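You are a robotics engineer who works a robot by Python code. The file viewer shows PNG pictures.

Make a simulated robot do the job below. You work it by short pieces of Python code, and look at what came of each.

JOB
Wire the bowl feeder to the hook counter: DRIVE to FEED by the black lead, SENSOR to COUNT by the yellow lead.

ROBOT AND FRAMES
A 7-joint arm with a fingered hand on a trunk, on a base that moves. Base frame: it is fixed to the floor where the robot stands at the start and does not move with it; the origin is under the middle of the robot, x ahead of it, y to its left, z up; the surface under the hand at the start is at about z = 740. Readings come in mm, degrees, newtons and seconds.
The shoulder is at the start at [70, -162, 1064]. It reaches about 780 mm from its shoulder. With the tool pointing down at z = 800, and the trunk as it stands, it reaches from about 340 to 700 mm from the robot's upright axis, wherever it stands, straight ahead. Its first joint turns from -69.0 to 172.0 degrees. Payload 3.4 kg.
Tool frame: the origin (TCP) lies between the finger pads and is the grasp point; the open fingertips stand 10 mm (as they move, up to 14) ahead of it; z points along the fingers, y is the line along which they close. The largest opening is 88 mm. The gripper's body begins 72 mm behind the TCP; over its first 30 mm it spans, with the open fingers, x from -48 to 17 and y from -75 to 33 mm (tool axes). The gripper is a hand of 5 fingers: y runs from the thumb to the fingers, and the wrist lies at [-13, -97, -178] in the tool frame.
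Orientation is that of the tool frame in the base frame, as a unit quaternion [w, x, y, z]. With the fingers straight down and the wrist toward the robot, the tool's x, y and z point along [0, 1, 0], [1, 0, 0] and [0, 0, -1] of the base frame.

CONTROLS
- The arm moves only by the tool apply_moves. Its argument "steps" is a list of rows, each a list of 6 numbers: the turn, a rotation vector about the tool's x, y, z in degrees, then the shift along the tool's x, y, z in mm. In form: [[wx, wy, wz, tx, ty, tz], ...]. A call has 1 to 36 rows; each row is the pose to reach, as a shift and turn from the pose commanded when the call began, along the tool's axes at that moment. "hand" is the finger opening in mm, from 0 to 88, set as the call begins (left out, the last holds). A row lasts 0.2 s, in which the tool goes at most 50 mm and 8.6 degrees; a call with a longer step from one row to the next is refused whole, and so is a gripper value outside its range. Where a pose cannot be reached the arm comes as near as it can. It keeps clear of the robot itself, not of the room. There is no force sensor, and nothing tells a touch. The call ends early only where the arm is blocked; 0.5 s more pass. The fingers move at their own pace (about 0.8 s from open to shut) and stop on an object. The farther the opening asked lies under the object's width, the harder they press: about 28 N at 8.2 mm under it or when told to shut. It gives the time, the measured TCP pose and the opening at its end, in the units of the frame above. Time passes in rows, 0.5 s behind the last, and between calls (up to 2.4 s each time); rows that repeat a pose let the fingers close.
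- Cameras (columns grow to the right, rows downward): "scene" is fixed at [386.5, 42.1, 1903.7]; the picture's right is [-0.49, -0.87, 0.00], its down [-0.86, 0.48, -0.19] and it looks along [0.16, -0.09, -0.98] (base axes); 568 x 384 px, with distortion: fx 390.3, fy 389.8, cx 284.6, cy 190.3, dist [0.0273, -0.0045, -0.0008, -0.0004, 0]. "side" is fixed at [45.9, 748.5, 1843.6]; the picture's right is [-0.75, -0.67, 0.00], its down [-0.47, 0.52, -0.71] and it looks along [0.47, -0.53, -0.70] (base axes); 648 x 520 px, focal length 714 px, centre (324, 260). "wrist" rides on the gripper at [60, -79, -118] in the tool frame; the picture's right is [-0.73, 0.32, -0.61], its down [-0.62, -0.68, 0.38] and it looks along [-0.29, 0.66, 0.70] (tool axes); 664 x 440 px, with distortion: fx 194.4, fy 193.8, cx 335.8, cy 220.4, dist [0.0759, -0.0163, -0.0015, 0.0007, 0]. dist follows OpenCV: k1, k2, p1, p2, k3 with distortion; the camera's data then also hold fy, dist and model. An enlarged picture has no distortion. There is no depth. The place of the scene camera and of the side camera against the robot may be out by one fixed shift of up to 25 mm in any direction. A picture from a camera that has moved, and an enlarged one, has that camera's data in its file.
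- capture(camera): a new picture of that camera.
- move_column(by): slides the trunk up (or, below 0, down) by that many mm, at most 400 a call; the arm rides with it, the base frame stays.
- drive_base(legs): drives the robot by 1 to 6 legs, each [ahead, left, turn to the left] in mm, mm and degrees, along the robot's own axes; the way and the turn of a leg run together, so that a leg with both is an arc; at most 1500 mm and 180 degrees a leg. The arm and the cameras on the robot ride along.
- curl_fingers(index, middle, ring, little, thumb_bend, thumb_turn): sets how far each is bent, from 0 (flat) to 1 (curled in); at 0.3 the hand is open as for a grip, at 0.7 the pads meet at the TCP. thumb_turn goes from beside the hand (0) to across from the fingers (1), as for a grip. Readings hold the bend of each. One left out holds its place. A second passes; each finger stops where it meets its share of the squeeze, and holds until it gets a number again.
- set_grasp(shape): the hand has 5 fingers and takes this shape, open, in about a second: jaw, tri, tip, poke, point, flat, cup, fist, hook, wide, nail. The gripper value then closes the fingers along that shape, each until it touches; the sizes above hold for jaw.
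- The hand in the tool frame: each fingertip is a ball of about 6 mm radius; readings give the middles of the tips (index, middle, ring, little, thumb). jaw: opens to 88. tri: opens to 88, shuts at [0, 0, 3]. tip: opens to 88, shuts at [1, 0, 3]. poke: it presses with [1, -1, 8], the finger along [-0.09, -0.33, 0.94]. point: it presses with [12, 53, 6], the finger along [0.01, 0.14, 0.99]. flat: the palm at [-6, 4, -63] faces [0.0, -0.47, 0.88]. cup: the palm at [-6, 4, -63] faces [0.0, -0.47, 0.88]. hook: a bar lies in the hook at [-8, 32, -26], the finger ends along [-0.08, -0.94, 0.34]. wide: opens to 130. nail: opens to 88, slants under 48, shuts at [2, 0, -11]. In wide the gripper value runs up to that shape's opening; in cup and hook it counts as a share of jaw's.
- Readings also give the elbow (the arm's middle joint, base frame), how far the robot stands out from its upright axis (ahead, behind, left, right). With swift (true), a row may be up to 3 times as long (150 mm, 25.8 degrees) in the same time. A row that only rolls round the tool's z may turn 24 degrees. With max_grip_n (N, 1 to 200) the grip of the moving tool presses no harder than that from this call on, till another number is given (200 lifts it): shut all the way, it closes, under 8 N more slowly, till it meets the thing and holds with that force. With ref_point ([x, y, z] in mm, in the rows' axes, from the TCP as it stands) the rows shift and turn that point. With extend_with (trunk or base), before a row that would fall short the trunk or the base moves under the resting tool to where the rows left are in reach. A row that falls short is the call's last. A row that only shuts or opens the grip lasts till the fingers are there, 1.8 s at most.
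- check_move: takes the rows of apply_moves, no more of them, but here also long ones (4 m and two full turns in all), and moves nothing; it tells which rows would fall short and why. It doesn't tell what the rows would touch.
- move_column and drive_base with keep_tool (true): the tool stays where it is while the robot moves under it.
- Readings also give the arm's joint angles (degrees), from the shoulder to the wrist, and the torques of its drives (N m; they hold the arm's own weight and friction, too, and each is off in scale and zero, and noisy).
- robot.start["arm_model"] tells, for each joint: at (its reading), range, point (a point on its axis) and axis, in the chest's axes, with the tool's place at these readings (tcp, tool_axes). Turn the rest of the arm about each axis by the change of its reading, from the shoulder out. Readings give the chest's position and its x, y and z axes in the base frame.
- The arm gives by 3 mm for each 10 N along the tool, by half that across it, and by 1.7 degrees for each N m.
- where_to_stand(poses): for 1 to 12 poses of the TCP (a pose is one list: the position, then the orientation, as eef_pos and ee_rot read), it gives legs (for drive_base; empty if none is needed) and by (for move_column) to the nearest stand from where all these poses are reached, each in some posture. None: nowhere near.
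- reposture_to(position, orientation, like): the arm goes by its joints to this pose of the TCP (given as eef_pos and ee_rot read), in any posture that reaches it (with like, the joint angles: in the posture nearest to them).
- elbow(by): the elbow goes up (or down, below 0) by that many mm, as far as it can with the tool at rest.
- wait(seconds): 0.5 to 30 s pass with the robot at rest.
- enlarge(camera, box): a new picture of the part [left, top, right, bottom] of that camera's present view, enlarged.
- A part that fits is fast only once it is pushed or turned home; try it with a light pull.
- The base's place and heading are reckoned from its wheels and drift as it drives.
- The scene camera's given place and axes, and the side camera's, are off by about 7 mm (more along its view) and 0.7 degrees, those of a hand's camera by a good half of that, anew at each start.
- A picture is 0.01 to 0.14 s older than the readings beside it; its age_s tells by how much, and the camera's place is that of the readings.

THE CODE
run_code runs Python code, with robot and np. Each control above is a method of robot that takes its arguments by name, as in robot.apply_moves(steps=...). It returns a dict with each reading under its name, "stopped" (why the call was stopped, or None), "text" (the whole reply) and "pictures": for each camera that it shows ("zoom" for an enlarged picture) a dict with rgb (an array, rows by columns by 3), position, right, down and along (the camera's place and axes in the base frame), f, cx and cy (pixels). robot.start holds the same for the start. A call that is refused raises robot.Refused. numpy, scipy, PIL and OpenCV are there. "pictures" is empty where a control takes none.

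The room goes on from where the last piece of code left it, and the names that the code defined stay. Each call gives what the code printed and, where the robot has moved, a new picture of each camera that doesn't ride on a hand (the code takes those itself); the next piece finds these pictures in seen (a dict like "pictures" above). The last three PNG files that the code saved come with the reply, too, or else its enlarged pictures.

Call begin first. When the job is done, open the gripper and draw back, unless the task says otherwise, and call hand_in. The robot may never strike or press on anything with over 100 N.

Request:
begin()

```text
The code runs in /workdir/runs/start0.
time: 0.0
eef_pos: [583.8, -112.9, 1023.3]
ee_rot: [-0.001, 0.707, 0.707, -0.001]
gripper_width: 87.5
shape: jaw
bend: [0.3, 0.3, 0.3, 0.3, 0.3, 0.97]
fingertips: [[5.1, 49.3, 1.3], [-9.2, 50.1, 3.0], [-23.1, 50.3, -0.1], [-35.7, 48.0, -15.9], [-0.1, -50.9, 1.0]]
joint angles: [106.8, 36.1, -87.7, 91.1, 73.4, -80.8, 56.0]
joint torques: [12.66, 0.14, 4.91, -1.75, -0.22, 0.42, 0.01]
elbow: [326.0, -321.0, 1143.0]
trunk travel left (down, up): [-550.0, 390.0]
robot x, y, heading: [2.6, -4.7, 0.3]
stands out: [649.0, 261.0, 261.0, 387.0]
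chest position: [-0.2, -2.6, 1063.8]
chest axes: [[1.0, 0.0, -0.001], [0.0, 1.0, 0.0015], [0.001, -0.0015, 1.0]]
at 0 s; pictures: scene, side
```

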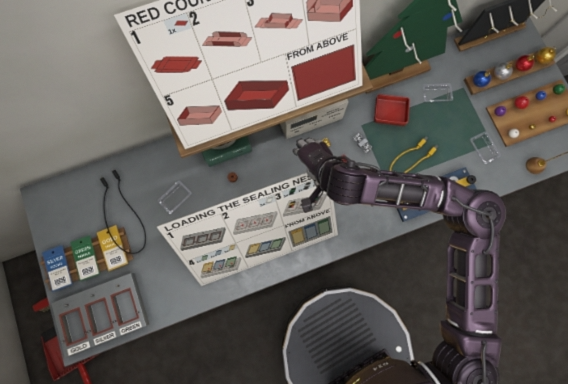

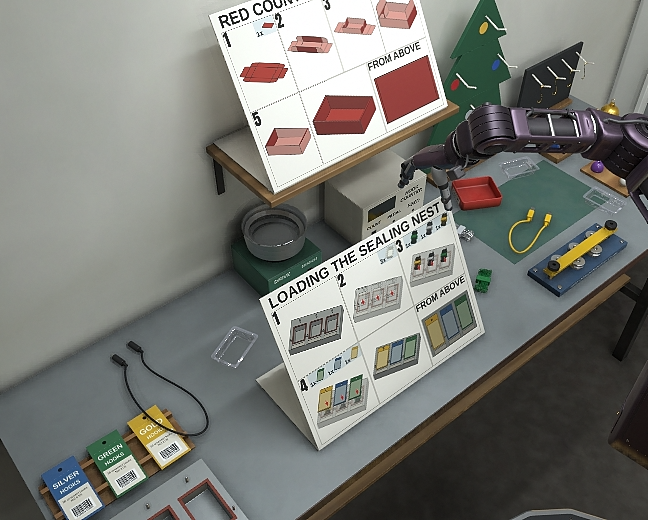

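```python
import json
print({k:v for k,v in robot.start.items() if k not in('pictures','text')})
from PIL import Image
def save(p,name):
    Image.fromarray(np.asarray(p['rgb']).astype(np.uint8)).save(name)
r=robot.enlarge(camera='side',box=[220,130,440,310]); save(r['pictures']['zoom'],'a.png')
print({k:v for k,v in r['pictures']['zoom'].items() if k!='rgb'}, r['pictures']['zoom']['rgb'].shape)
r=robot.enlarge(camera='scene',box=[180,70,380,210]); save(r['pictures']['zoom'],'b.png')
r=robot.capture(camera='wrist'); save(r['pictures']['wrist'],'c.png')
print({k:v for k,v in r['pictures']['wrist'].items() if k!='rgb'})
```

```text
{'stopped': None, 'time': 0.0, 'eef_pos': [583.8, -112.9, 1023.3], 'ee_rot': [-0.001, 0.707, 0.707, -0.001], 'gripper_width': 87.5, 'shape': 'jaw', 'bend': [0.3, 0.3, 0.3, 0.3, 0.3, 0.97], 'fingertips': [[5.1, 49.3, 1.3], [-9.2, 50.1, 3.0], [-23.1, 50.3, -0.1], [-35.7, 48.0, -15.9], [-0.1, -50.9, 1.0]], 'joint angles': [106.8, 36.1, -87.7, 91.1, 73.4, -80.8, 56.0], 'joint torques': [12.66, 0.14, 4.91, -1.75, -0.22, 0.42, 0.01], 'elbow': [326.0, -321.0, 1143.0], 'trunk travel left (down, up)': [-550.0, 390.0], 'robot x, y, heading': [2.6, -4.7, 0.3], 'stands out': [649.0, 261.0, 261.0, 387.0], 'chest position': [-0.2, -2.6, 1063.8], 'chest axes': [[1.0, 0.0, -0.001], [0.0, 1.0, 0.0015], [0.001, -0.0015, 1.0]], 'arm_model': {'at': [106.84, 36.1, -87.69, 91.11, 73.41, -80.82, 55.96], 'range': [[-66.0, 170.0], [-23.0, 147.0], [-147.0, 147.0], [2.0, 144.0], [-164.0, 164.0], [-81.0, 81.0], [-172.0, 172.0]], 'point': [[68.9, -93.5, 0.2], [68.9, -160.1, 0.3], [140.5, -214.6, 22.2], [323.5, -319.0, 79.1], [390.6, -266.9, 103.0], [485.9, -121.5, 139.2], [519.0, -121.6, 95.3]], 'axis': [[0.0, -1.0, 0.0015], [0.2907, -0.0014, -0.9568], [0.7731, -0.5889, 0.2357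], [-0.3132, -0.0312, 0.9492], [0.5365, 0.8189, 0.204], [0.6616, -0.5582, 0.5008], [0.6028, -0.0014, -0.7979]], 'slides': [False, False, False, False, False, False, False], 'tcp': [583.0, -109.3, -38.6], 'tool_axes': [[-0.0006, 1.0, -0.0023], [1.0, 0.0006, 0.0012], [0.0012, -0.0023, -1.0]]}}
{'position': array([  45.9,  748.5, 1843.6]), 'right': array([-0.7462, -0.6657,  0.    ]), 'down': array([-0.4677,  0.5243, -0.7116]), 'along': array([ 0.4737, -0.5311, -0.7025]), 'f': 2063.7, 'cx': 306.7, 'cy': 375.6, 'age_s': 0.109} (520, 648, 3)
{'position': array([ 506.5,  -52.5, 1140.1]), 'right': array([ 0.3239, -0.7257,  0.607 ]), 'down': array([-0.6803, -0.6244, -0.3836]), 'along': array([ 0.6574, -0.2887, -0.696 ]), 'f': 194.4, 'cx': 335.8, 'cy': 220.4, 'fy': 193.8, 'dist': array([ 0.0759, -0.0163, -0.0015,  0.0007,  0.    ]), 'model': 'radial', 'age_s': 0.087}
at 0 s; pictures: a.png, b.png, c.png
```

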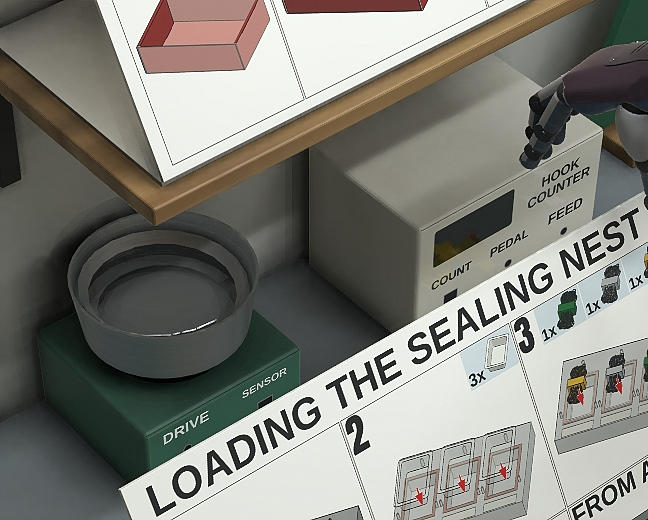

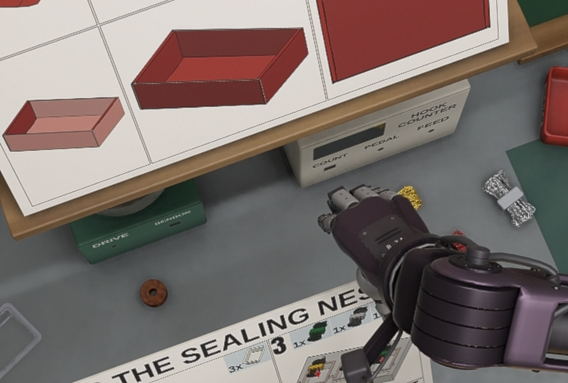

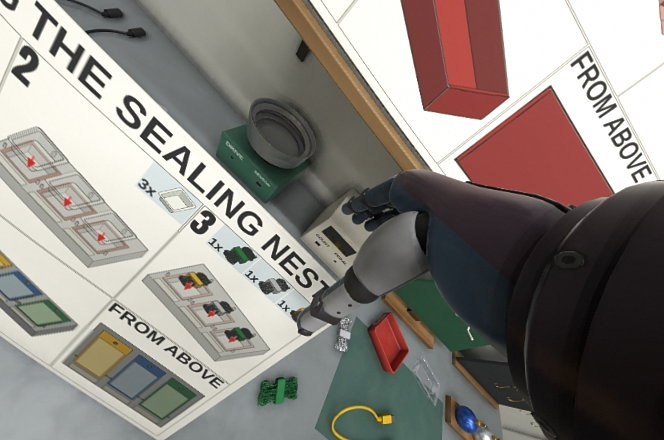

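```python
P={}
def zoom(cam,box,name):
    r=robot.enlarge(camera=cam,box=box); p=r['pictures']['zoom']; save(p,name+'.png'); P[name]=p; return p
zoom('side',[90,320,230,450],'s_black')
zoom('side',[480,190,580,270],'s_yellow')
zoom('scene',[375,120,465,185],'t_yellow')
```

```text
at 0 s; pictures: s_black.png, s_yellow.png, t_yellow.png
```

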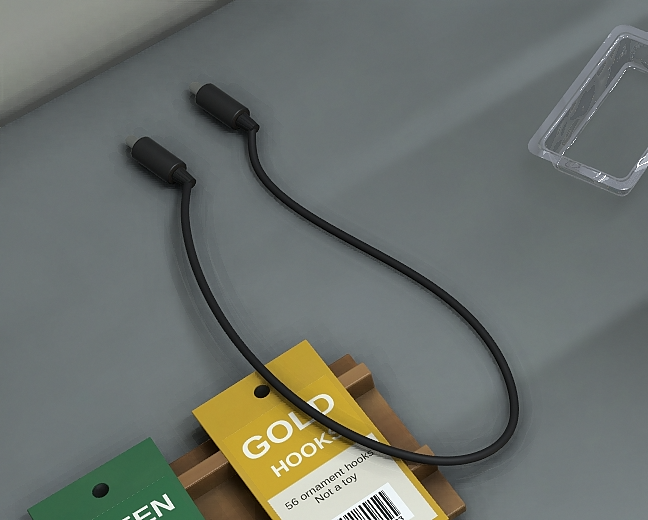

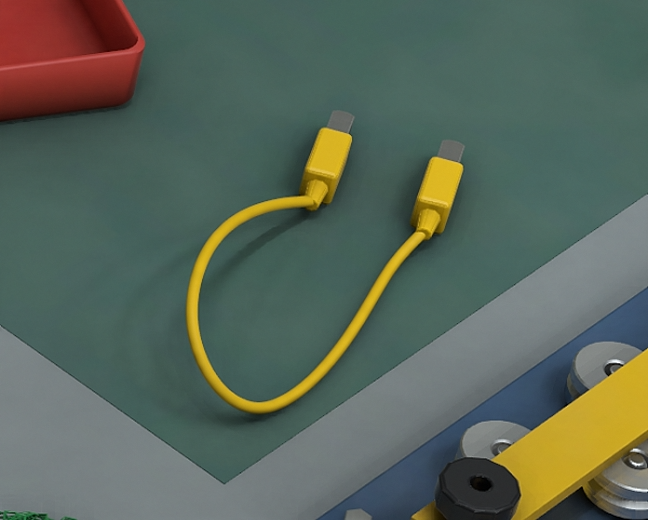

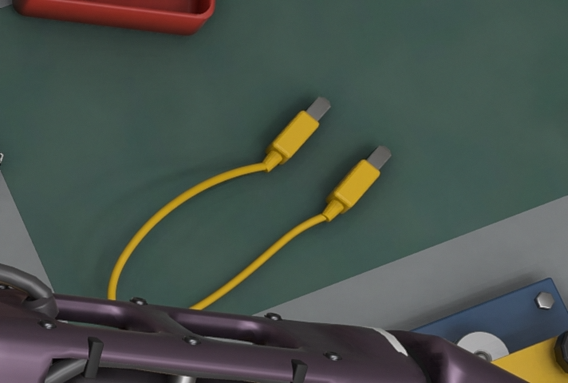

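```python
zoom('scene',[70,160,180,265],'t_black')
zoom('scene',[190,125,270,185],'t_feeder')
zoom('scene',[275,90,365,150],'t_counter')
```

```text
at 0 s; pictures: t_black.png, t_feeder.png, t_counter.png
```

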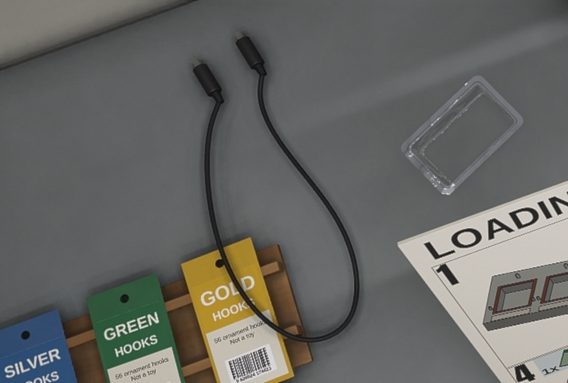

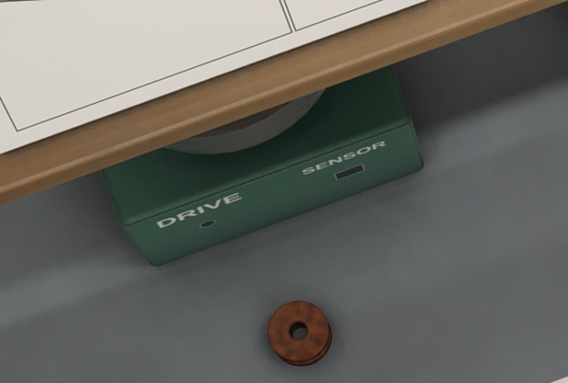

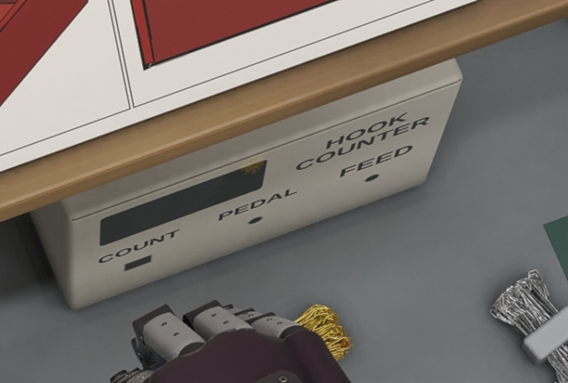

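```python
import cv2
from scipy.spatial.transform import Rotation as Rot
np.set_printoptions(precision=1,suppress=True,linewidth=150)
def ray(p,u,v):
    fx=p['f']; fy=p.get('fy',fx)
    if p.get('dist') is not None:
        K=np.array([[fx,0,p['cx']],[0,fy,p['cy']],[0,0,1.]])
        x,y=cv2.undistortPointsIter(np.array([[[u,v]]],float),K,np.array(p['dist'],float),None,None,(3,100,1e-9))[0,0]
    else: x,y=(u-p['cx'])/fx,(v-p['cy'])/fy
    d=np.array(p['along'])+x*np.array(p['right'])+y*np.array(p['down'])
    return np.array(p['position'],float),d/np.linalg.norm(d)
def proj(p,X):
    X=np.array(X,float)-p['position']
    c=np.array([X@p['right'],X@p['down'],X@p['along']])
    fx=p['f']; fy=p.get('fy',fx)
    K=np.array([[fx,0,p['cx']],[0,fy,p['cy']],[0,0,1.]])
    d=np.array(p['dist'],float) if p.get('dist') is not None else np.zeros(5)
    return cv2.projectPoints(c[None],np.zeros(3),np.zeros(3),K,d)[0][0,0]
def tri(*obs):
    A=np.zeros((3,3));b=np.zeros(3);rs=[]
    for p,u,v in obs:
        if isinstance(p,str):p=P[p]
        o,d=ray(p,u,v);M=np.eye(3)-np.outer(d,d);A+=M;b+=M@o;rs.append((o,M))
    X=np.linalg.solve(A,b)
    return X,np.array([np.linalg.norm(M@(X-o)) for o,M in rs])
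def onz(p,u,v,z):
    if isinstance(p,str):p=P[p]
    o,d=ray(p,u,v);return o+d*(z-o[2])/d[2]
P['scene0']=robot.start['pictures']['scene'];P['side0']=robot.start['pictures']['side']
zoom('side',[220,130,440,310],'s_dev')
print('y tip1',tri(('s_yellow',342,113),('t_yellow',325,100)))
print('y tip2',tri(('s_yellow',453,142),('t_yellow',386,149)))
print('y tail1',tri(('s_yellow',313,205),('t_yellow',268,167)))
print('y tail2',tri(('s_yellow',424,233),('t_yellow',329,216)))
print('b1 tail',tri(('s_black',190,182),('t_black',219,100)))
print('b2 tail',tri(('s_black',253,127),('t_black',262,73)))
print('b1 front',tri(('s_black',137,147),('t_black',199,67)))
print('b2 front',tri(('s_black',200,93),('t_black',243,40)))
print('gold hole',tri(('s_black',261,392),('t_black',220,263)))
print('count',tri(('s_dev',450,296),('t_counter',138,263)))
print('pedal',tri(('s_dev',508,263),('t_counter',255,221)))
print('feed',tri(('s_dev',563,231),('t_counter',372,178)))
print('sensor',tri(('s_dev',265,402),('t_feeder',350,172)))
print('drive',tri(('s_dev',188,447),('t_feeder',208,224)))
print('feeder top corner L',tri(('s_dev',146,436),('t_feeder',124,226)))
print('feeder top corner R',tri(('s_dev',299,349),('t_feeder',412,122)))
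print('sign TL',tri(('side0',259,298),('scene0',157,226)))
print('sign BL',tri(('side0',319,449),('scene0',200,286)))
print('sign BR',tri(('side0',484,333),('scene0',339,236)))
print('shelf corner L',tri(('side0',273,203),('scene0',181,155)))
print('shelf corner R',tri(('side0',459,106),('scene0',371,86)))
print('sign TR',onz('side0',446,197,950))
```

```text
y tip1 (array([ 512.6, -509.6,  778.8]), array([10.2, 10.2]))
y tip2 (array([ 475.6, -522.1,  778.8]), array([10.3, 10.3]))
y tail1 (array([ 498.1, -468.2,  771.2]), array([10.5, 10.5]))
y tail2 (array([ 461.2, -480.2,  772.4]), array([10.9, 10.9]))
b1 tail (array([843.8, 389.6, 776.2]), array([8.6, 8.6]))
b2 tail (array([847.4, 350.1, 776. ]), array([9., 9.]))
b1 front (array([878. , 393.2, 775.4]), array([9.6, 9.6]))
b2 front (array([882.1, 353.2, 774.4]), array([10.4, 10.4]))
gold hole (array([721.3, 440.9, 786.9]), array([9.8, 9.8]))
count (array([ 713.2, -174.6,  804.4]), array([10.1, 10.1]))
pedal (array([ 703.8, -232.6,  804.8]), array([9.9, 9.9]))
feed (array([ 695.4, -291.3,  804.1]), array([10.1, 10.1]))
sensor (array([739.4,   0.5, 805.9]), array([10.3, 10.3]))
drive (array([749.4,  68.5, 806.2]), array([10.1, 10.1]))
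feeder top corner L (array([756.6, 100.5, 837.2]), array([9.7, 9.7]))
feeder top corner R (array([737.3, -33.4, 834.8]), array([10.4, 10.4]))
sign TL (array([ 609.9,  255.1, 1022.2]), array([8.8, 8.8]))
sign BL (array([459.9, 282. , 781.1]), array([10.3, 10.3]))
sign BR (array([ 391.8, -127.3,  769.7]), array([14.7, 14.7]))
shelf corner L (array([ 707.2,  126. , 1079.6]), array([5.6, 5.6]))
shelf corner R (array([ 639. , -317.4, 1085. ]), array([6.2, 6.2]))
sign TR [ 587.2 -216.8  950. ]
at 0 s; pictures: s_dev.png
```

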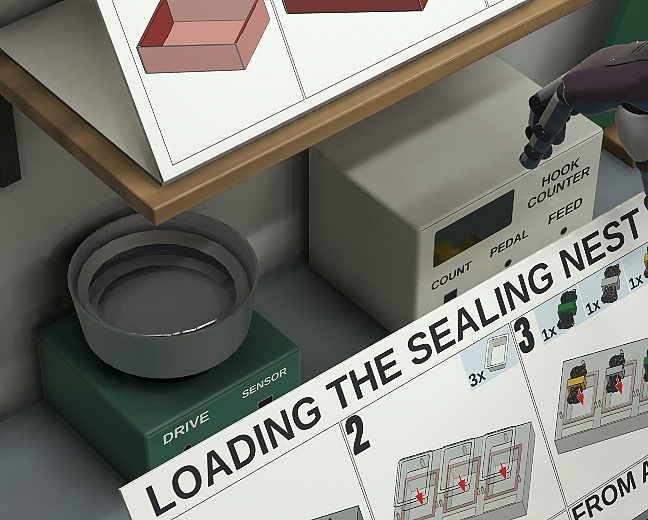

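```python
import time
S=dict(robot.start)
def upd(r):
    global S
    for k,v in r.items():
        if k not in('pictures',): S[k]=v
    return r
def q2R(q): return Rot.from_quat([q[1],q[2],q[3],q[0]]).as_matrix()
def R2q(R):
    q=Rot.from_matrix(R).as_quat(); return [float(q[3]),float(q[0]),float(q[1]),float(q[2])]
def cur(): return np.array(S['eef_pos'],float),q2R(S['ee_rot'])
def rows_to(p1,R1,step=30,astep=6,p0=None,R0=None):
    if p0 is None: p0,R0=cur()
    t=R0.T@(np.array(p1,float)-p0); w=Rot.from_matrix(R0.T@R1).as_rotvec(degrees=True)
    n=int(max(1,np.ceil(np.linalg.norm(t)/step),np.ceil(np.linalg.norm(w)/astep)))
    return [[float(x) for x in np.r_[w,t]*(i+1)/n] for i in range(n)]
def status():
    p,R=cur();print('pos',p,'q',S['ee_rot'],'w',S['gripper_width'],'J',S['joint angles'],'elbow',S['elbow'],'stopped',S['stopped'])
# full-res composite of the wrist camera
r=robot.enlarge(camera='wrist',box=[200,80,380,280]); p=r['pictures']['zoom']; save(p,'a.png'); print({k:v for k,v in p.items() if k!='rgb'},p['rgb'].shape)
print(r.keys()); print(r['text'])
print(robot.check_move(steps=[[0,0,0,0,-80,-60]])['text'])
```

```text
{'position': array([ 506.5,  -52.5, 1140.1]), 'right': array([ 0.3, -0.7,  0.6]), 'down': array([-0.7, -0.6, -0.4]), 'along': array([ 0.7, -0.3, -0.7]), 'f': 439.6, 'cx': 430.9, 'cy': 306.4, 'age_s': 0.087} (441, 664, 3)
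dict_keys(['stopped', 'text', '2.26 times; it has an f, cx and cy of its own', 'pictures'])
2.26 times; it has an f, cx and cy of its own
every row is in reach
fingertips at the last pose, as now bent (base frame): [[553.0, -106.0, 1082.0], [554.0, -120.0, 1081.0], [554.0, -134.0, 1084.0], [552.0, -147.0, 1100.0], [454.0, -111.0, 1083.0]]
at 0 s; pictures: scene, side, a.png
```

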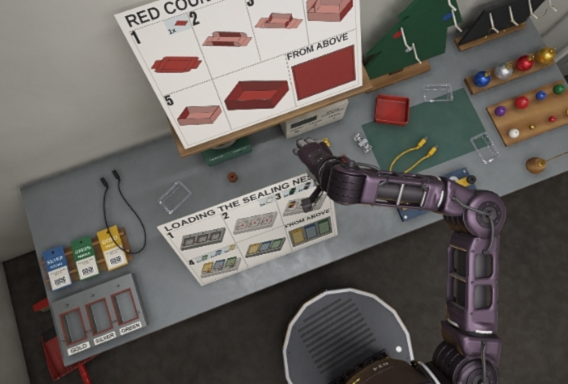

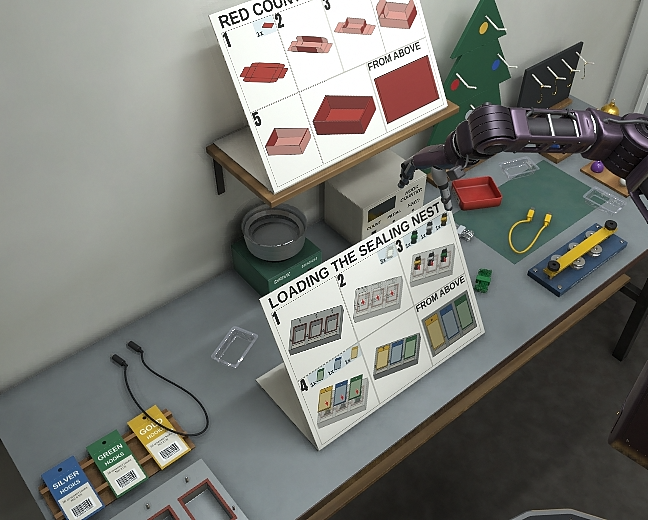

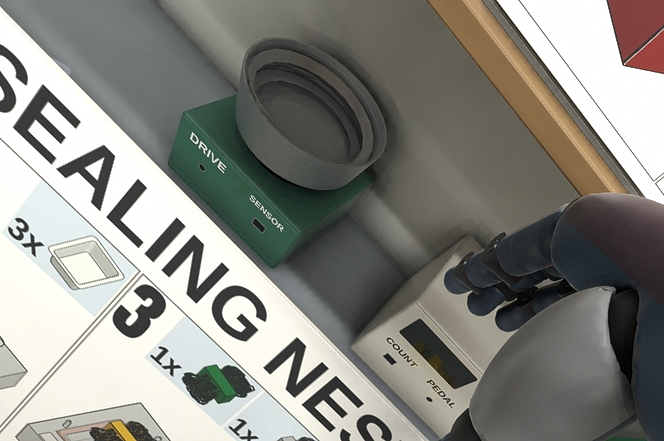

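```python
W={}
def wshot(name,box=None,show=False):
    if box is None: p=robot.capture(camera='wrist')['pictures']['wrist']
    else: p=robot.enlarge(camera='wrist',box=[int(b) for b in box])['pictures']['zoom']
    p=dict(p); p['tool']=cur(); p['cam']='wrist'; W[name]=p
    if show: save(p,name+'.png')
    return p
def go(p1,R1=None,step=30,astep=6,hand=None,check=True,**kw):
    p0,R0=cur()
    if R1 is None: R1=R0
    rows=rows_to(p1,R1,step,astep)
    if len(rows)>36:
        raise ValueError('too many rows %d'%len(rows))
    if check:
        c=robot.check_move(steps=rows)
        if 'every row is in reach' not in c['text']:
            print('NOT MOVED:',c['text']); return False
    if hand is not None: kw['hand']=hand
    r=upd(robot.apply_moves(steps=rows,**kw))
    if r['stopped']: print('STOPPED',r['stopped'])
    return r
def Rz(a): return Rot.from_euler('z',a,degrees=True).as_matrix()
def Ry(a): return Rot.from_euler('y',a,degrees=True).as_matrix()
def Rx(a): return Rot.from_euler('x',a,degrees=True).as_matrix()
RD=np.array([[0,1,0],[1,0,0],[0,0,-1.]]).T
wshot('c0'); wshot('c0z',[0,0,332,220]); wshot('c0y',[0,180,332,400])
r=go([540,-113,1100],RD@Rx(-15)); status(); print(r.keys(), r['pictures'].keys())
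wshot('c1',show=True)
print(W['c1']['right'].tolist())
```

```text
pos [ 539.2 -111.  1101.4] q [0.091, 0.701, 0.701, 0.094] w 87.5 J [129.0, 41.9, -102.8, 109.0, 73.1, -73.1, 70.8] elbow [266.4, -347.6, 1214.9] stopped None
dict_keys(['stopped', 'text', 'time', 'eef_pos', 'ee_rot', 'gripper_width', 'shape', 'bend', 'fingertips', 'joint angles', 'joint torques', 'elbow', "joints allow a turn about the tool's z of", 'trunk travel left (down, up)', 'robot x, y, heading', 'stands out', 'chest position', 'chest axes', 'pictures']) dict_keys([])
[0.1544, -0.7272, 0.6688]
at 2 s; pictures: scene, side, c1.png
```

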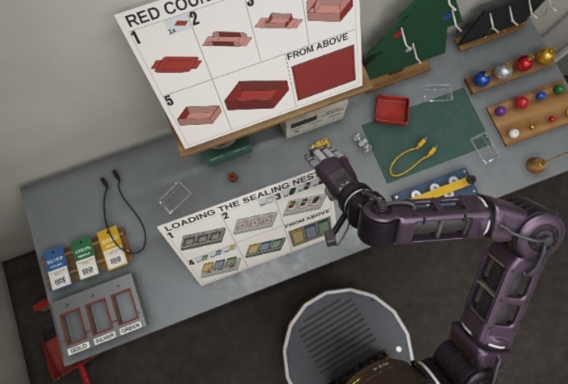

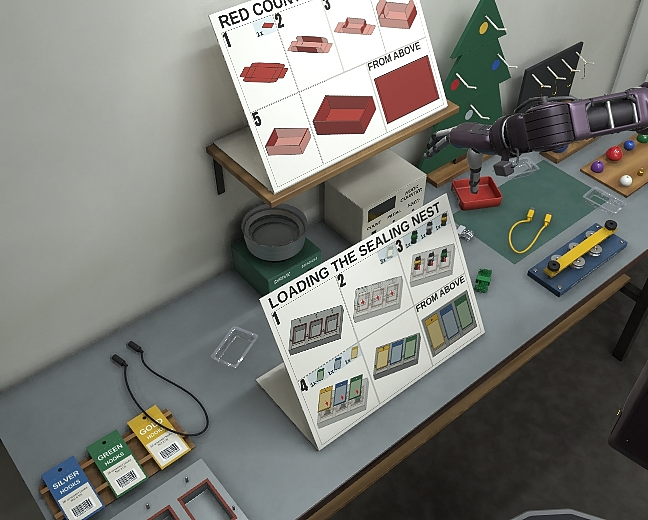

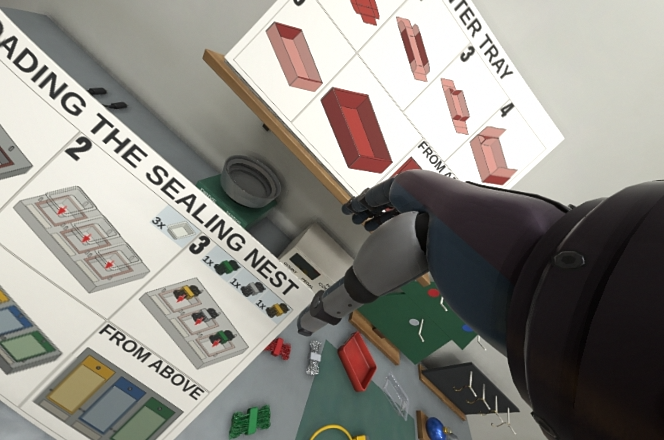

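```python
def mosaic(cam,name,box=None,n=3,show=False):
    size={'wrist':(664,440),'scene':(568,384),'side':(648,520)}[cam]
    if box is None: box=[0,0,*size]
    xs=np.linspace(box[0],box[2],n+1); ys=np.linspace(box[1],box[3],n+1)
    T=[]
    for i in range(n):
        for j in range(n):
            b=[int(max(0,xs[i]-6)),int(max(0,ys[j]-4)),int(min(size[0],xs[i+1]+6)),int(min(size[1],ys[j+1]+4))]
            T.append(robot.enlarge(camera=cam,box=b)['pictures']['zoom'])
    f=float(np.median([t['f'] for t in T]))
    x0=min(-t['cx']/t['f'] for t in T);x1=max((t['rgb'].shape[1]-t['cx'])/t['f'] for t in T)
    y0=min(-t['cy']/t['f'] for t in T);y1=max((t['rgb'].shape[0]-t['cy'])/t['f'] for t in T)
    Wd,H=int((x1-x0)*f),int((y1-y0)*f);cx,cy=-x0*f,-y0*f
    out=np.zeros((H,Wd,3),np.uint8)
    for t in T:
        s=f/t['f'];M=np.array([[s,0,cx-s*t['cx']],[0,s,cy-s*t['cy']]])
        im=cv2.warpAffine(np.asarray(t['rgb']).astype(np.uint8),M,(Wd,H),flags=cv2.INTER_CUBIC,borderMode=cv2.BORDER_REPLICATE)
        m=cv2.warpAffine(np.ones(t['rgb'].shape[:2],np.uint8),M,(Wd,H),flags=cv2.INTER_NEAREST)>0
        out[m]=im[m]
    p={k:T[0][k] for k in('position','right','down','along')};p.update(f=f,cx=cx,cy=cy,rgb=out,cam=cam,tool=cur())
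    W[name]=p
    if show: save(p,name+'.png')
    return p
t=time.time()
mosaic('wrist','m1');mosaic('scene','mscene');mosaic('side','mside');print(time.time()-t)
go([500,-300,1080],Rz(30)@RD@Rx(-15)); status(); mosaic('wrist','m2',show=True)
```

```text
31.21503210067749
pos [ 499.3 -300.4 1080.2] q [0.068, 0.495, 0.859, 0.113] w 87.5 J [125.1, 75.8, -99.2, 99.2, 106.7, -61.0, -5.1] elbow [156.8, -456.3, 1118.8] stopped None
at 4 s; pictures: scene, side, m2.png
```

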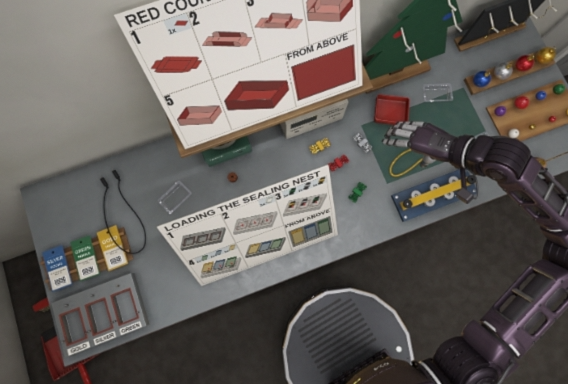

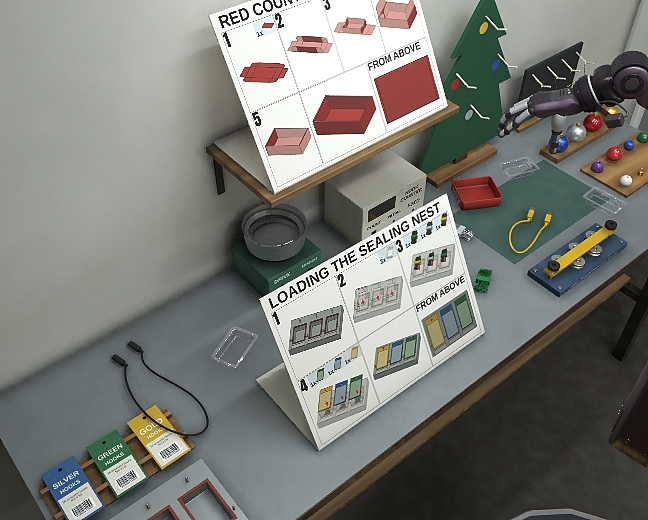

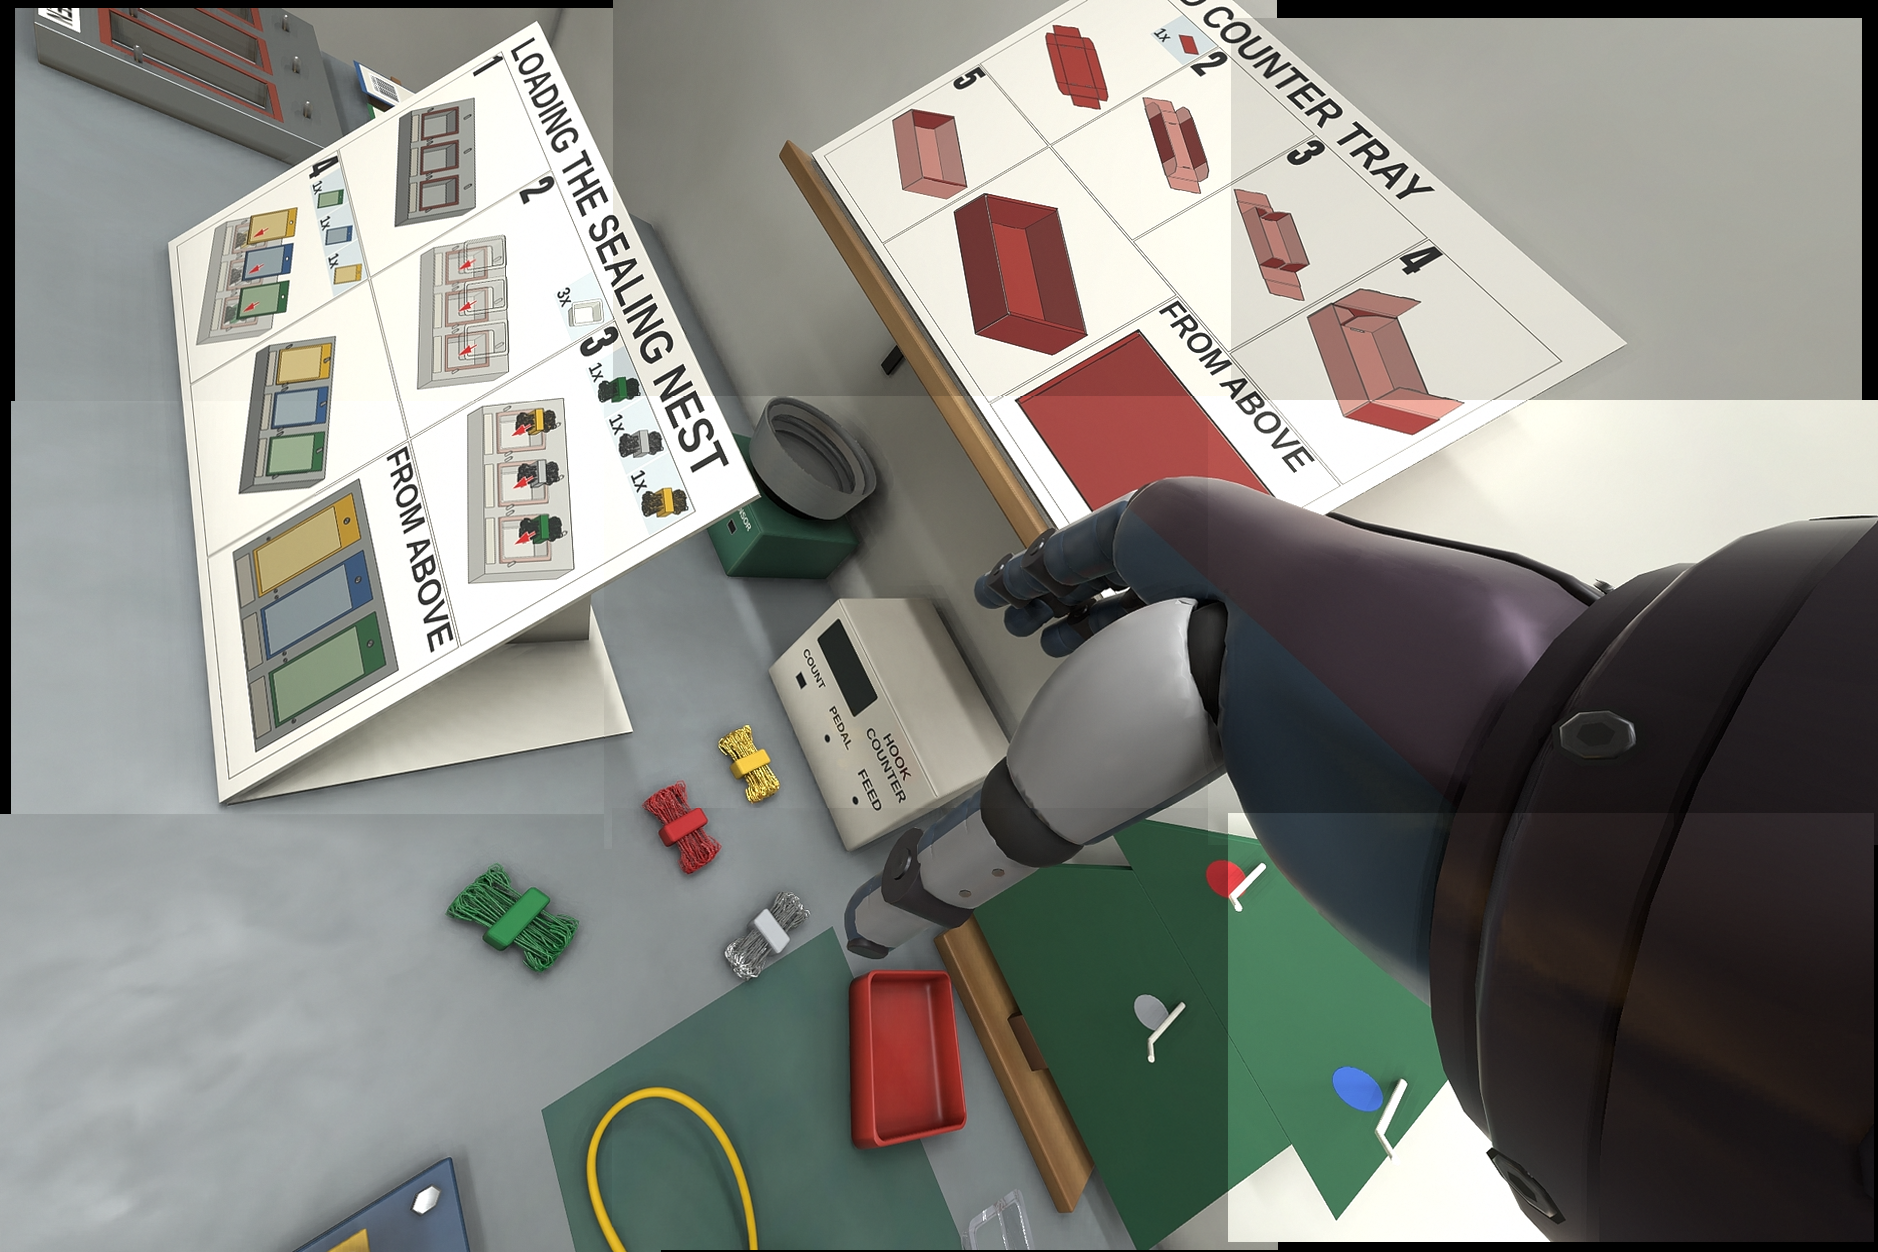

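```python
mosaic('scene','mscene');mosaic('side','mside')
go([560,-280,960],Rz(55)@RD@Rx(-25)); status(); mosaic('wrist','m3',show=True)
go([480,-300,1080],Rz(0)@RD@Rx(0)); status(); mosaic('wrist','m4')
```

```text
pos [ 559.9 -282.2  959.6] q [0.065, 0.294, 0.931, 0.207] w 87.8 J [98.7, 67.2, -98.2, 77.0, 146.2, -52.0, -64.6] elbow [216.0, -434.2, 1076.8] stopped None
pos [ 482.7 -297.5 1079.9] q [0.0, 0.708, 0.706, -0.002] w 87.8 J [142.6, 65.7, -116.3, 103.2, 93.5, -77.0, 35.6] elbow [171.8, -432.4, 1168.5] stopped None
at 8 s; pictures: scene, side, m3.png
```

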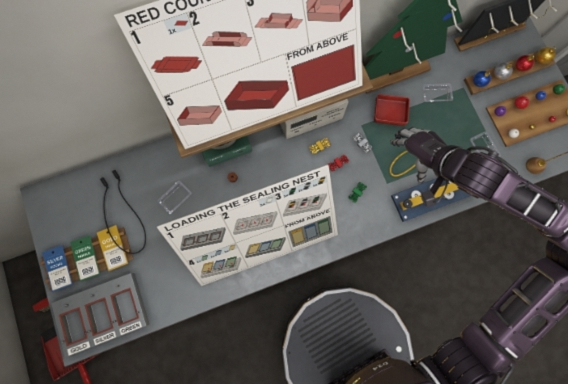

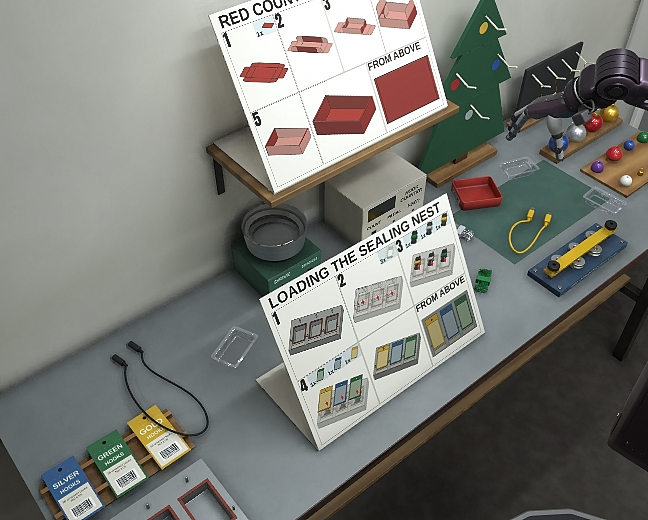

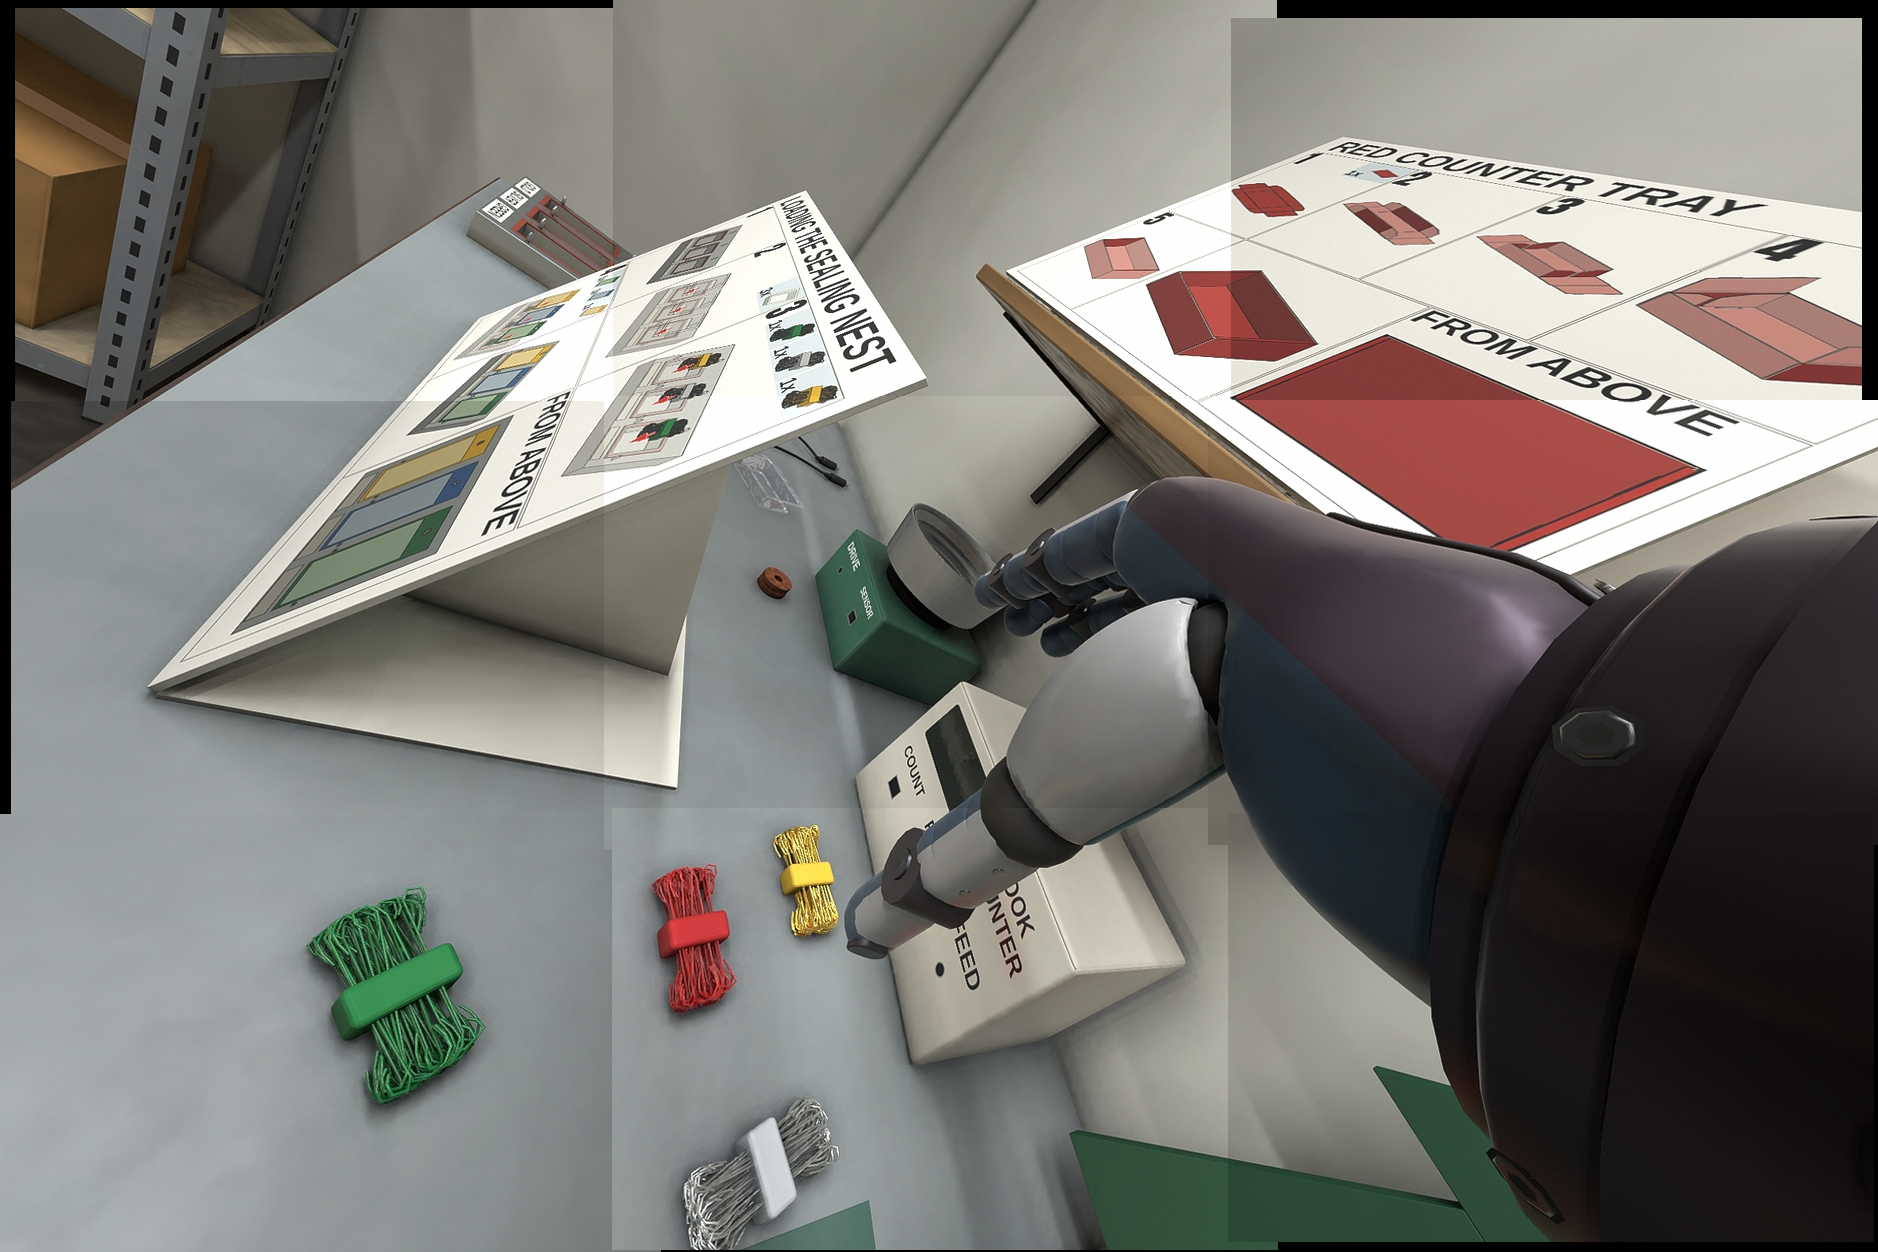

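```python
CMD=list(cur()); RES=[]
def go(p1=None,R1=None,step=30,astep=6,hand=None,check=True,hold=0,**kw):
    global CMD
    p0,R0=CMD
    if R1 is None: R1=R0
    if p1 is None: p1=p0
    rows=rows_to(p1,R1,step,astep,p0,R0)
    rows+= [rows[-1]]*hold
    if len(rows)>36: raise ValueError('too many rows %d'%len(rows))
    if check:
        c=robot.check_move(steps=rows)
        if 'every row is in reach' not in c['text']:
            print('NOT MOVED:',c['text']); raise RuntimeError('not in reach')
    if hand is not None: kw['hand']=hand
    r=upd(robot.apply_moves(steps=rows,**kw))
    if r['stopped']:
        print('STOPPED',r['stopped'],r['text']); CMD=list(cur()); RES.clear(); raise RuntimeError('stopped')
    CMD=[np.array(p1,float),R1]
    p,R=cur(); RES.append(np.r_[p-CMD[0],Rot.from_matrix(R@R1.T).as_rotvec(degrees=True)])
    return r
def status():
    p,R=cur();print('pos',p,'res',np.array2string(RES[-1],precision=2) if RES else None,'w',S['gripper_width'],'J',S['joint angles'],'elbow',S['elbow'],'chest z',S['chest position'][2])
go([470,-150,1100],Rz(-40)@RD); status(); mosaic('wrist','m5')
go([480,20,1110],Rz(10)@RD@Rx(-10)); status(); mosaic('wrist','m6')
go([520,170,1110],Rz(35)@RD@Rx(-10)); status(); mosaic('wrist','m7')
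go([450,60,1110],Rz(60)@RD@Rx(-30)@Ry(20)); status(); mosaic('wrist','m8')
ims=[cv2.resize(W[k]['rgb'],(800,533),interpolation=cv2.INTER_AREA) for k in('m5','m6','m7','m8')]
Image.fromarray(np.vstack([np.hstack(ims[:2]),np.hstack(ims[2:])])).save('a.png')
```

```text
pos [ 466.9 -150.  1099.2] res [-3.1   0.   -0.8   0.1   0.05  0.05] w 87.8 J [155.2, 27.5, -132.7, 106.5, 105.3, -80.8, 97.7] elbow [207.4, -286.8, 1307.8] chest z 1058.3
pos [ 477.    18.6 1109.1] res [-3.   -1.4  -0.9   0.11 -0.25  0.19] w 87.8 J [147.5, 21.0, -116.6, 108.4, 93.6, -58.2, 77.1] elbow [239.0, -246.6, 1300.8] chest z 1058.6
pos [ 517.4  169.8 1109.8] res [-2.6  -0.2  -0.2  -0.07  0.19  0.12] w 87.8 J [131.0, 2.7, -105.1, 78.2, 101.0, -51.4, 45.8] elbow [307.4, -147.2, 1258.1] chest z 1058.7
pos [ 449.5   59.  1110.8] res [-0.5  -1.    0.8   0.07  0.03  0.23] w 87.8 J [105.5, 41.0, -81.4, 106.4, 121.0, -35.7, 4.1] elbow [311.3, -345.3, 1129.3] chest z 1059.0
at 16 s; pictures: scene, side, a.png
```

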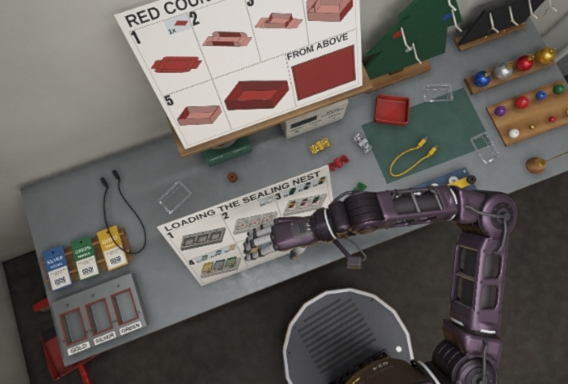

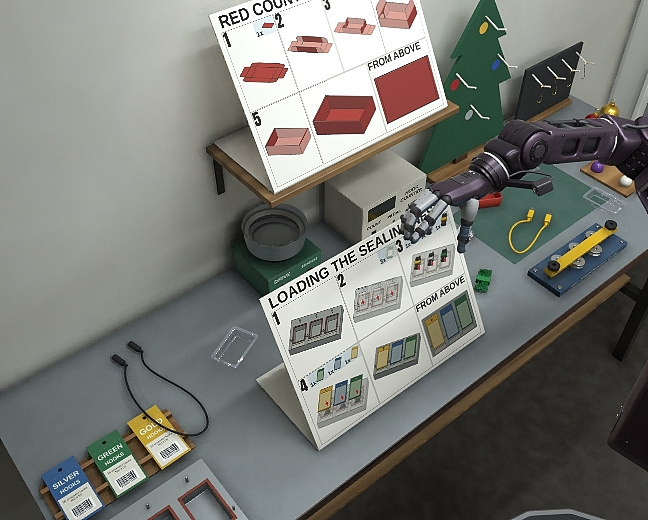

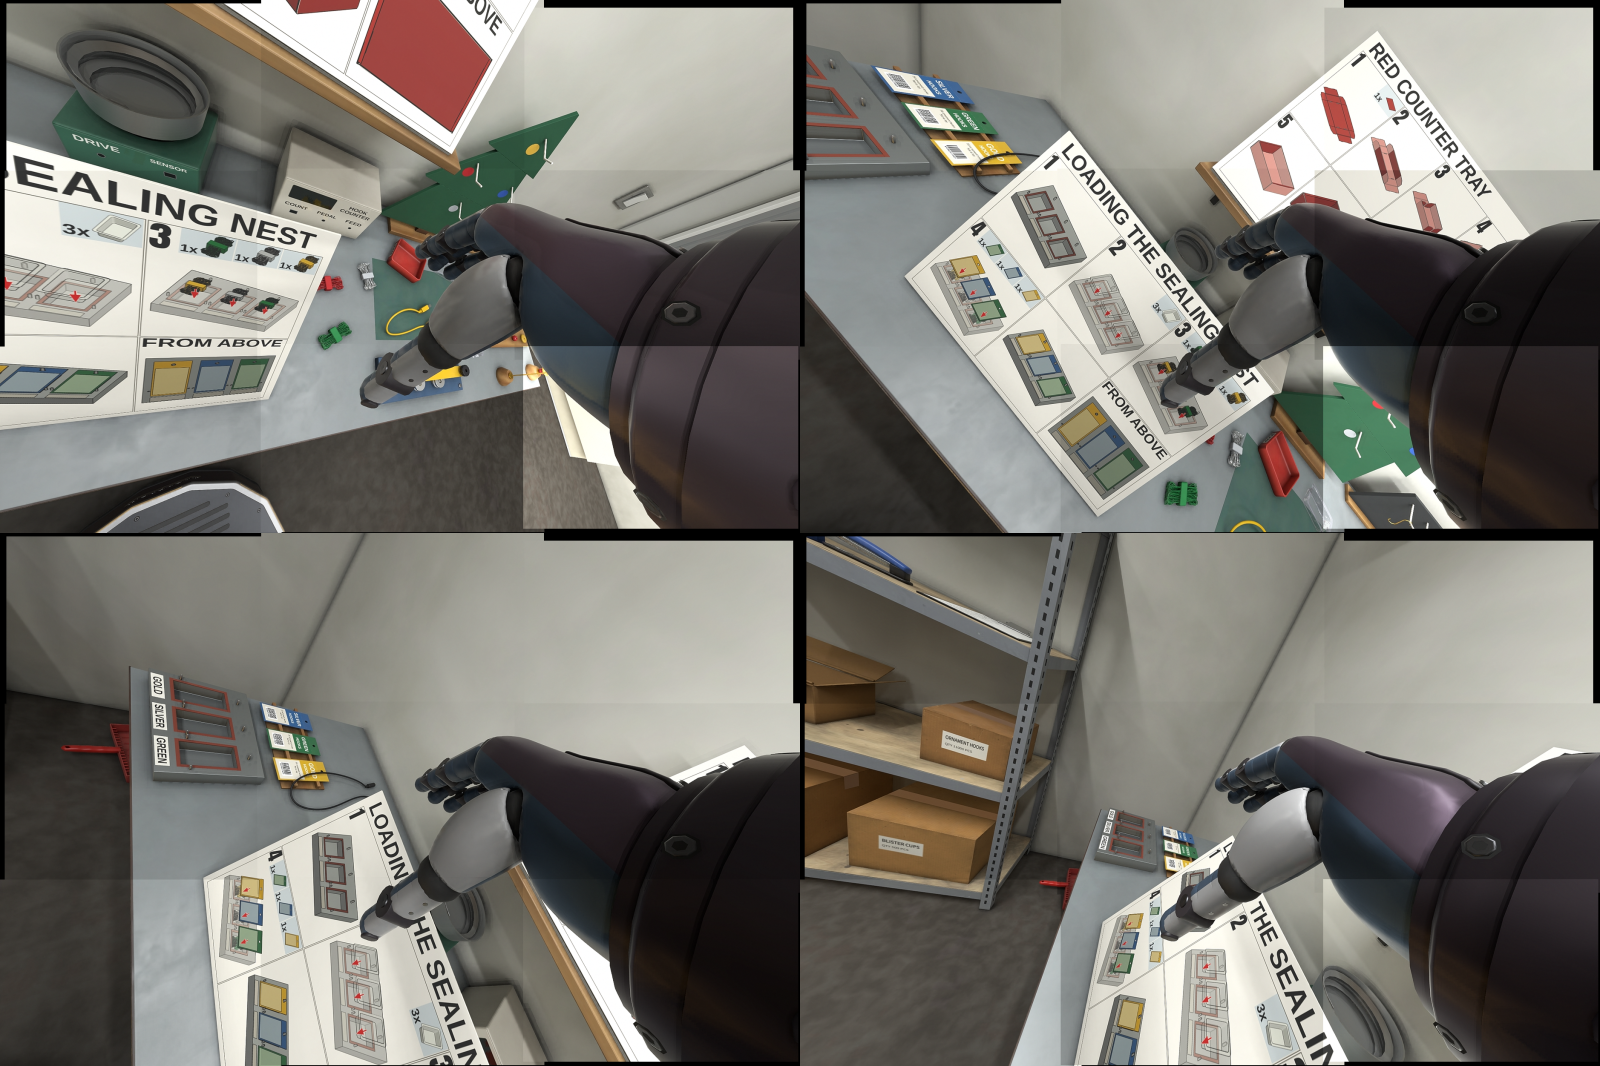

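```python
P.update(W)
pts={'TL':[('m2',537,22),('m3',806,191),('m6',(1069-800)*2.3475,131*2.349)],
'TR':[('m2',759,494),('m3',928,379),('m5',341*2.3475,235*2.349)],
'BR':[('m2',220,801),('m3',148,686),('m6',298*2.3475,514*2.349)],
'BL':[('m2',168,243),('m6',105*2.3475,276*2.349)],
'2BL':[('m2',812,154),('m3',1007,273),('m6',414*2.3475,171*2.349)],
'2TL':[('m3',1343,137),('m6',577*2.3475,32*2.349)],
'2x':[('m2',1139,330),('m3',1388,335)],
'2y':[('m2',1054,354),('m3',1263,361)],
'count':[('m2',801,681),('m3',894,787)],
'feed':[('m2',855,800),('m3',939,969)],
'sensor':[('m2',732,527),('m3',852,617),('m5',170*2.3475,175*2.349)],
'drive':[('m3',840,571),('m5',101*2.3475,156*2.349)],
'footR':[('m2',632,732),('m3',677,787)],
'strutb':[('m2',589,639),('m3',669,675)],
'ctrBR':[('m2',850,850),('m3',914,1063)],
'ctrTL':[('m2',840,599),('m3',963,682)],
'mat':[('m2',833,927),('m3',869,1202)],
'shelfL':[('m2',790,141),('m3',988,264)],
}
X={}
for k,o in pts.items():
    X[k],e=tri(*o);print(k,X[k],e)
```

```text
TL [ 638.3  252.9 1009.6] [1.3 1.  0.4]
TR [ 569.7 -160.2 1011.6] [0.3 0.7 0.6]
BR [ 424.3 -133.7  748.6] [0.6 1.6 1.8]
BL [492.9 279.2 748.9] [0.1 0.1]
2BL [ 740.1  102.7 1080.2] [0.8 0.1 0.9]
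2TL [ 885.5   84.6 1337.9] [2. 2.]
2x [ 749.1 -165.6 1172.6] [0.2 0.2]
2y [ 730.2 -142.9 1128.2] [3. 3.]
count [ 745.8 -185.5  788.6] [0.4 0.4]
feed [ 728.9 -302.2  787.5] [0.5 0.5]
sensor [773.6  -8.9 788.3] [0.1 0.2 0.1]
drive [783.9  59.5 787.1] [0.7 0.7]
footR [ 612.7 -166.9  748. ] [0.5 0.5]
strutb [617.4 -82.9 748. ] [0. 0.]
ctrBR [ 732.3 -336.1  745.3] [0.1 0.1]
ctrTL [ 754.6 -151.9  870.7] [0.3 0.3]
mat [ 679.1 -376.2  746.5] [0.6 0.6]
shelfL [ 732.4  118.3 1075.2] [0.7 0.7]
at 16 s; pictures: none, as the robot has not moved
```

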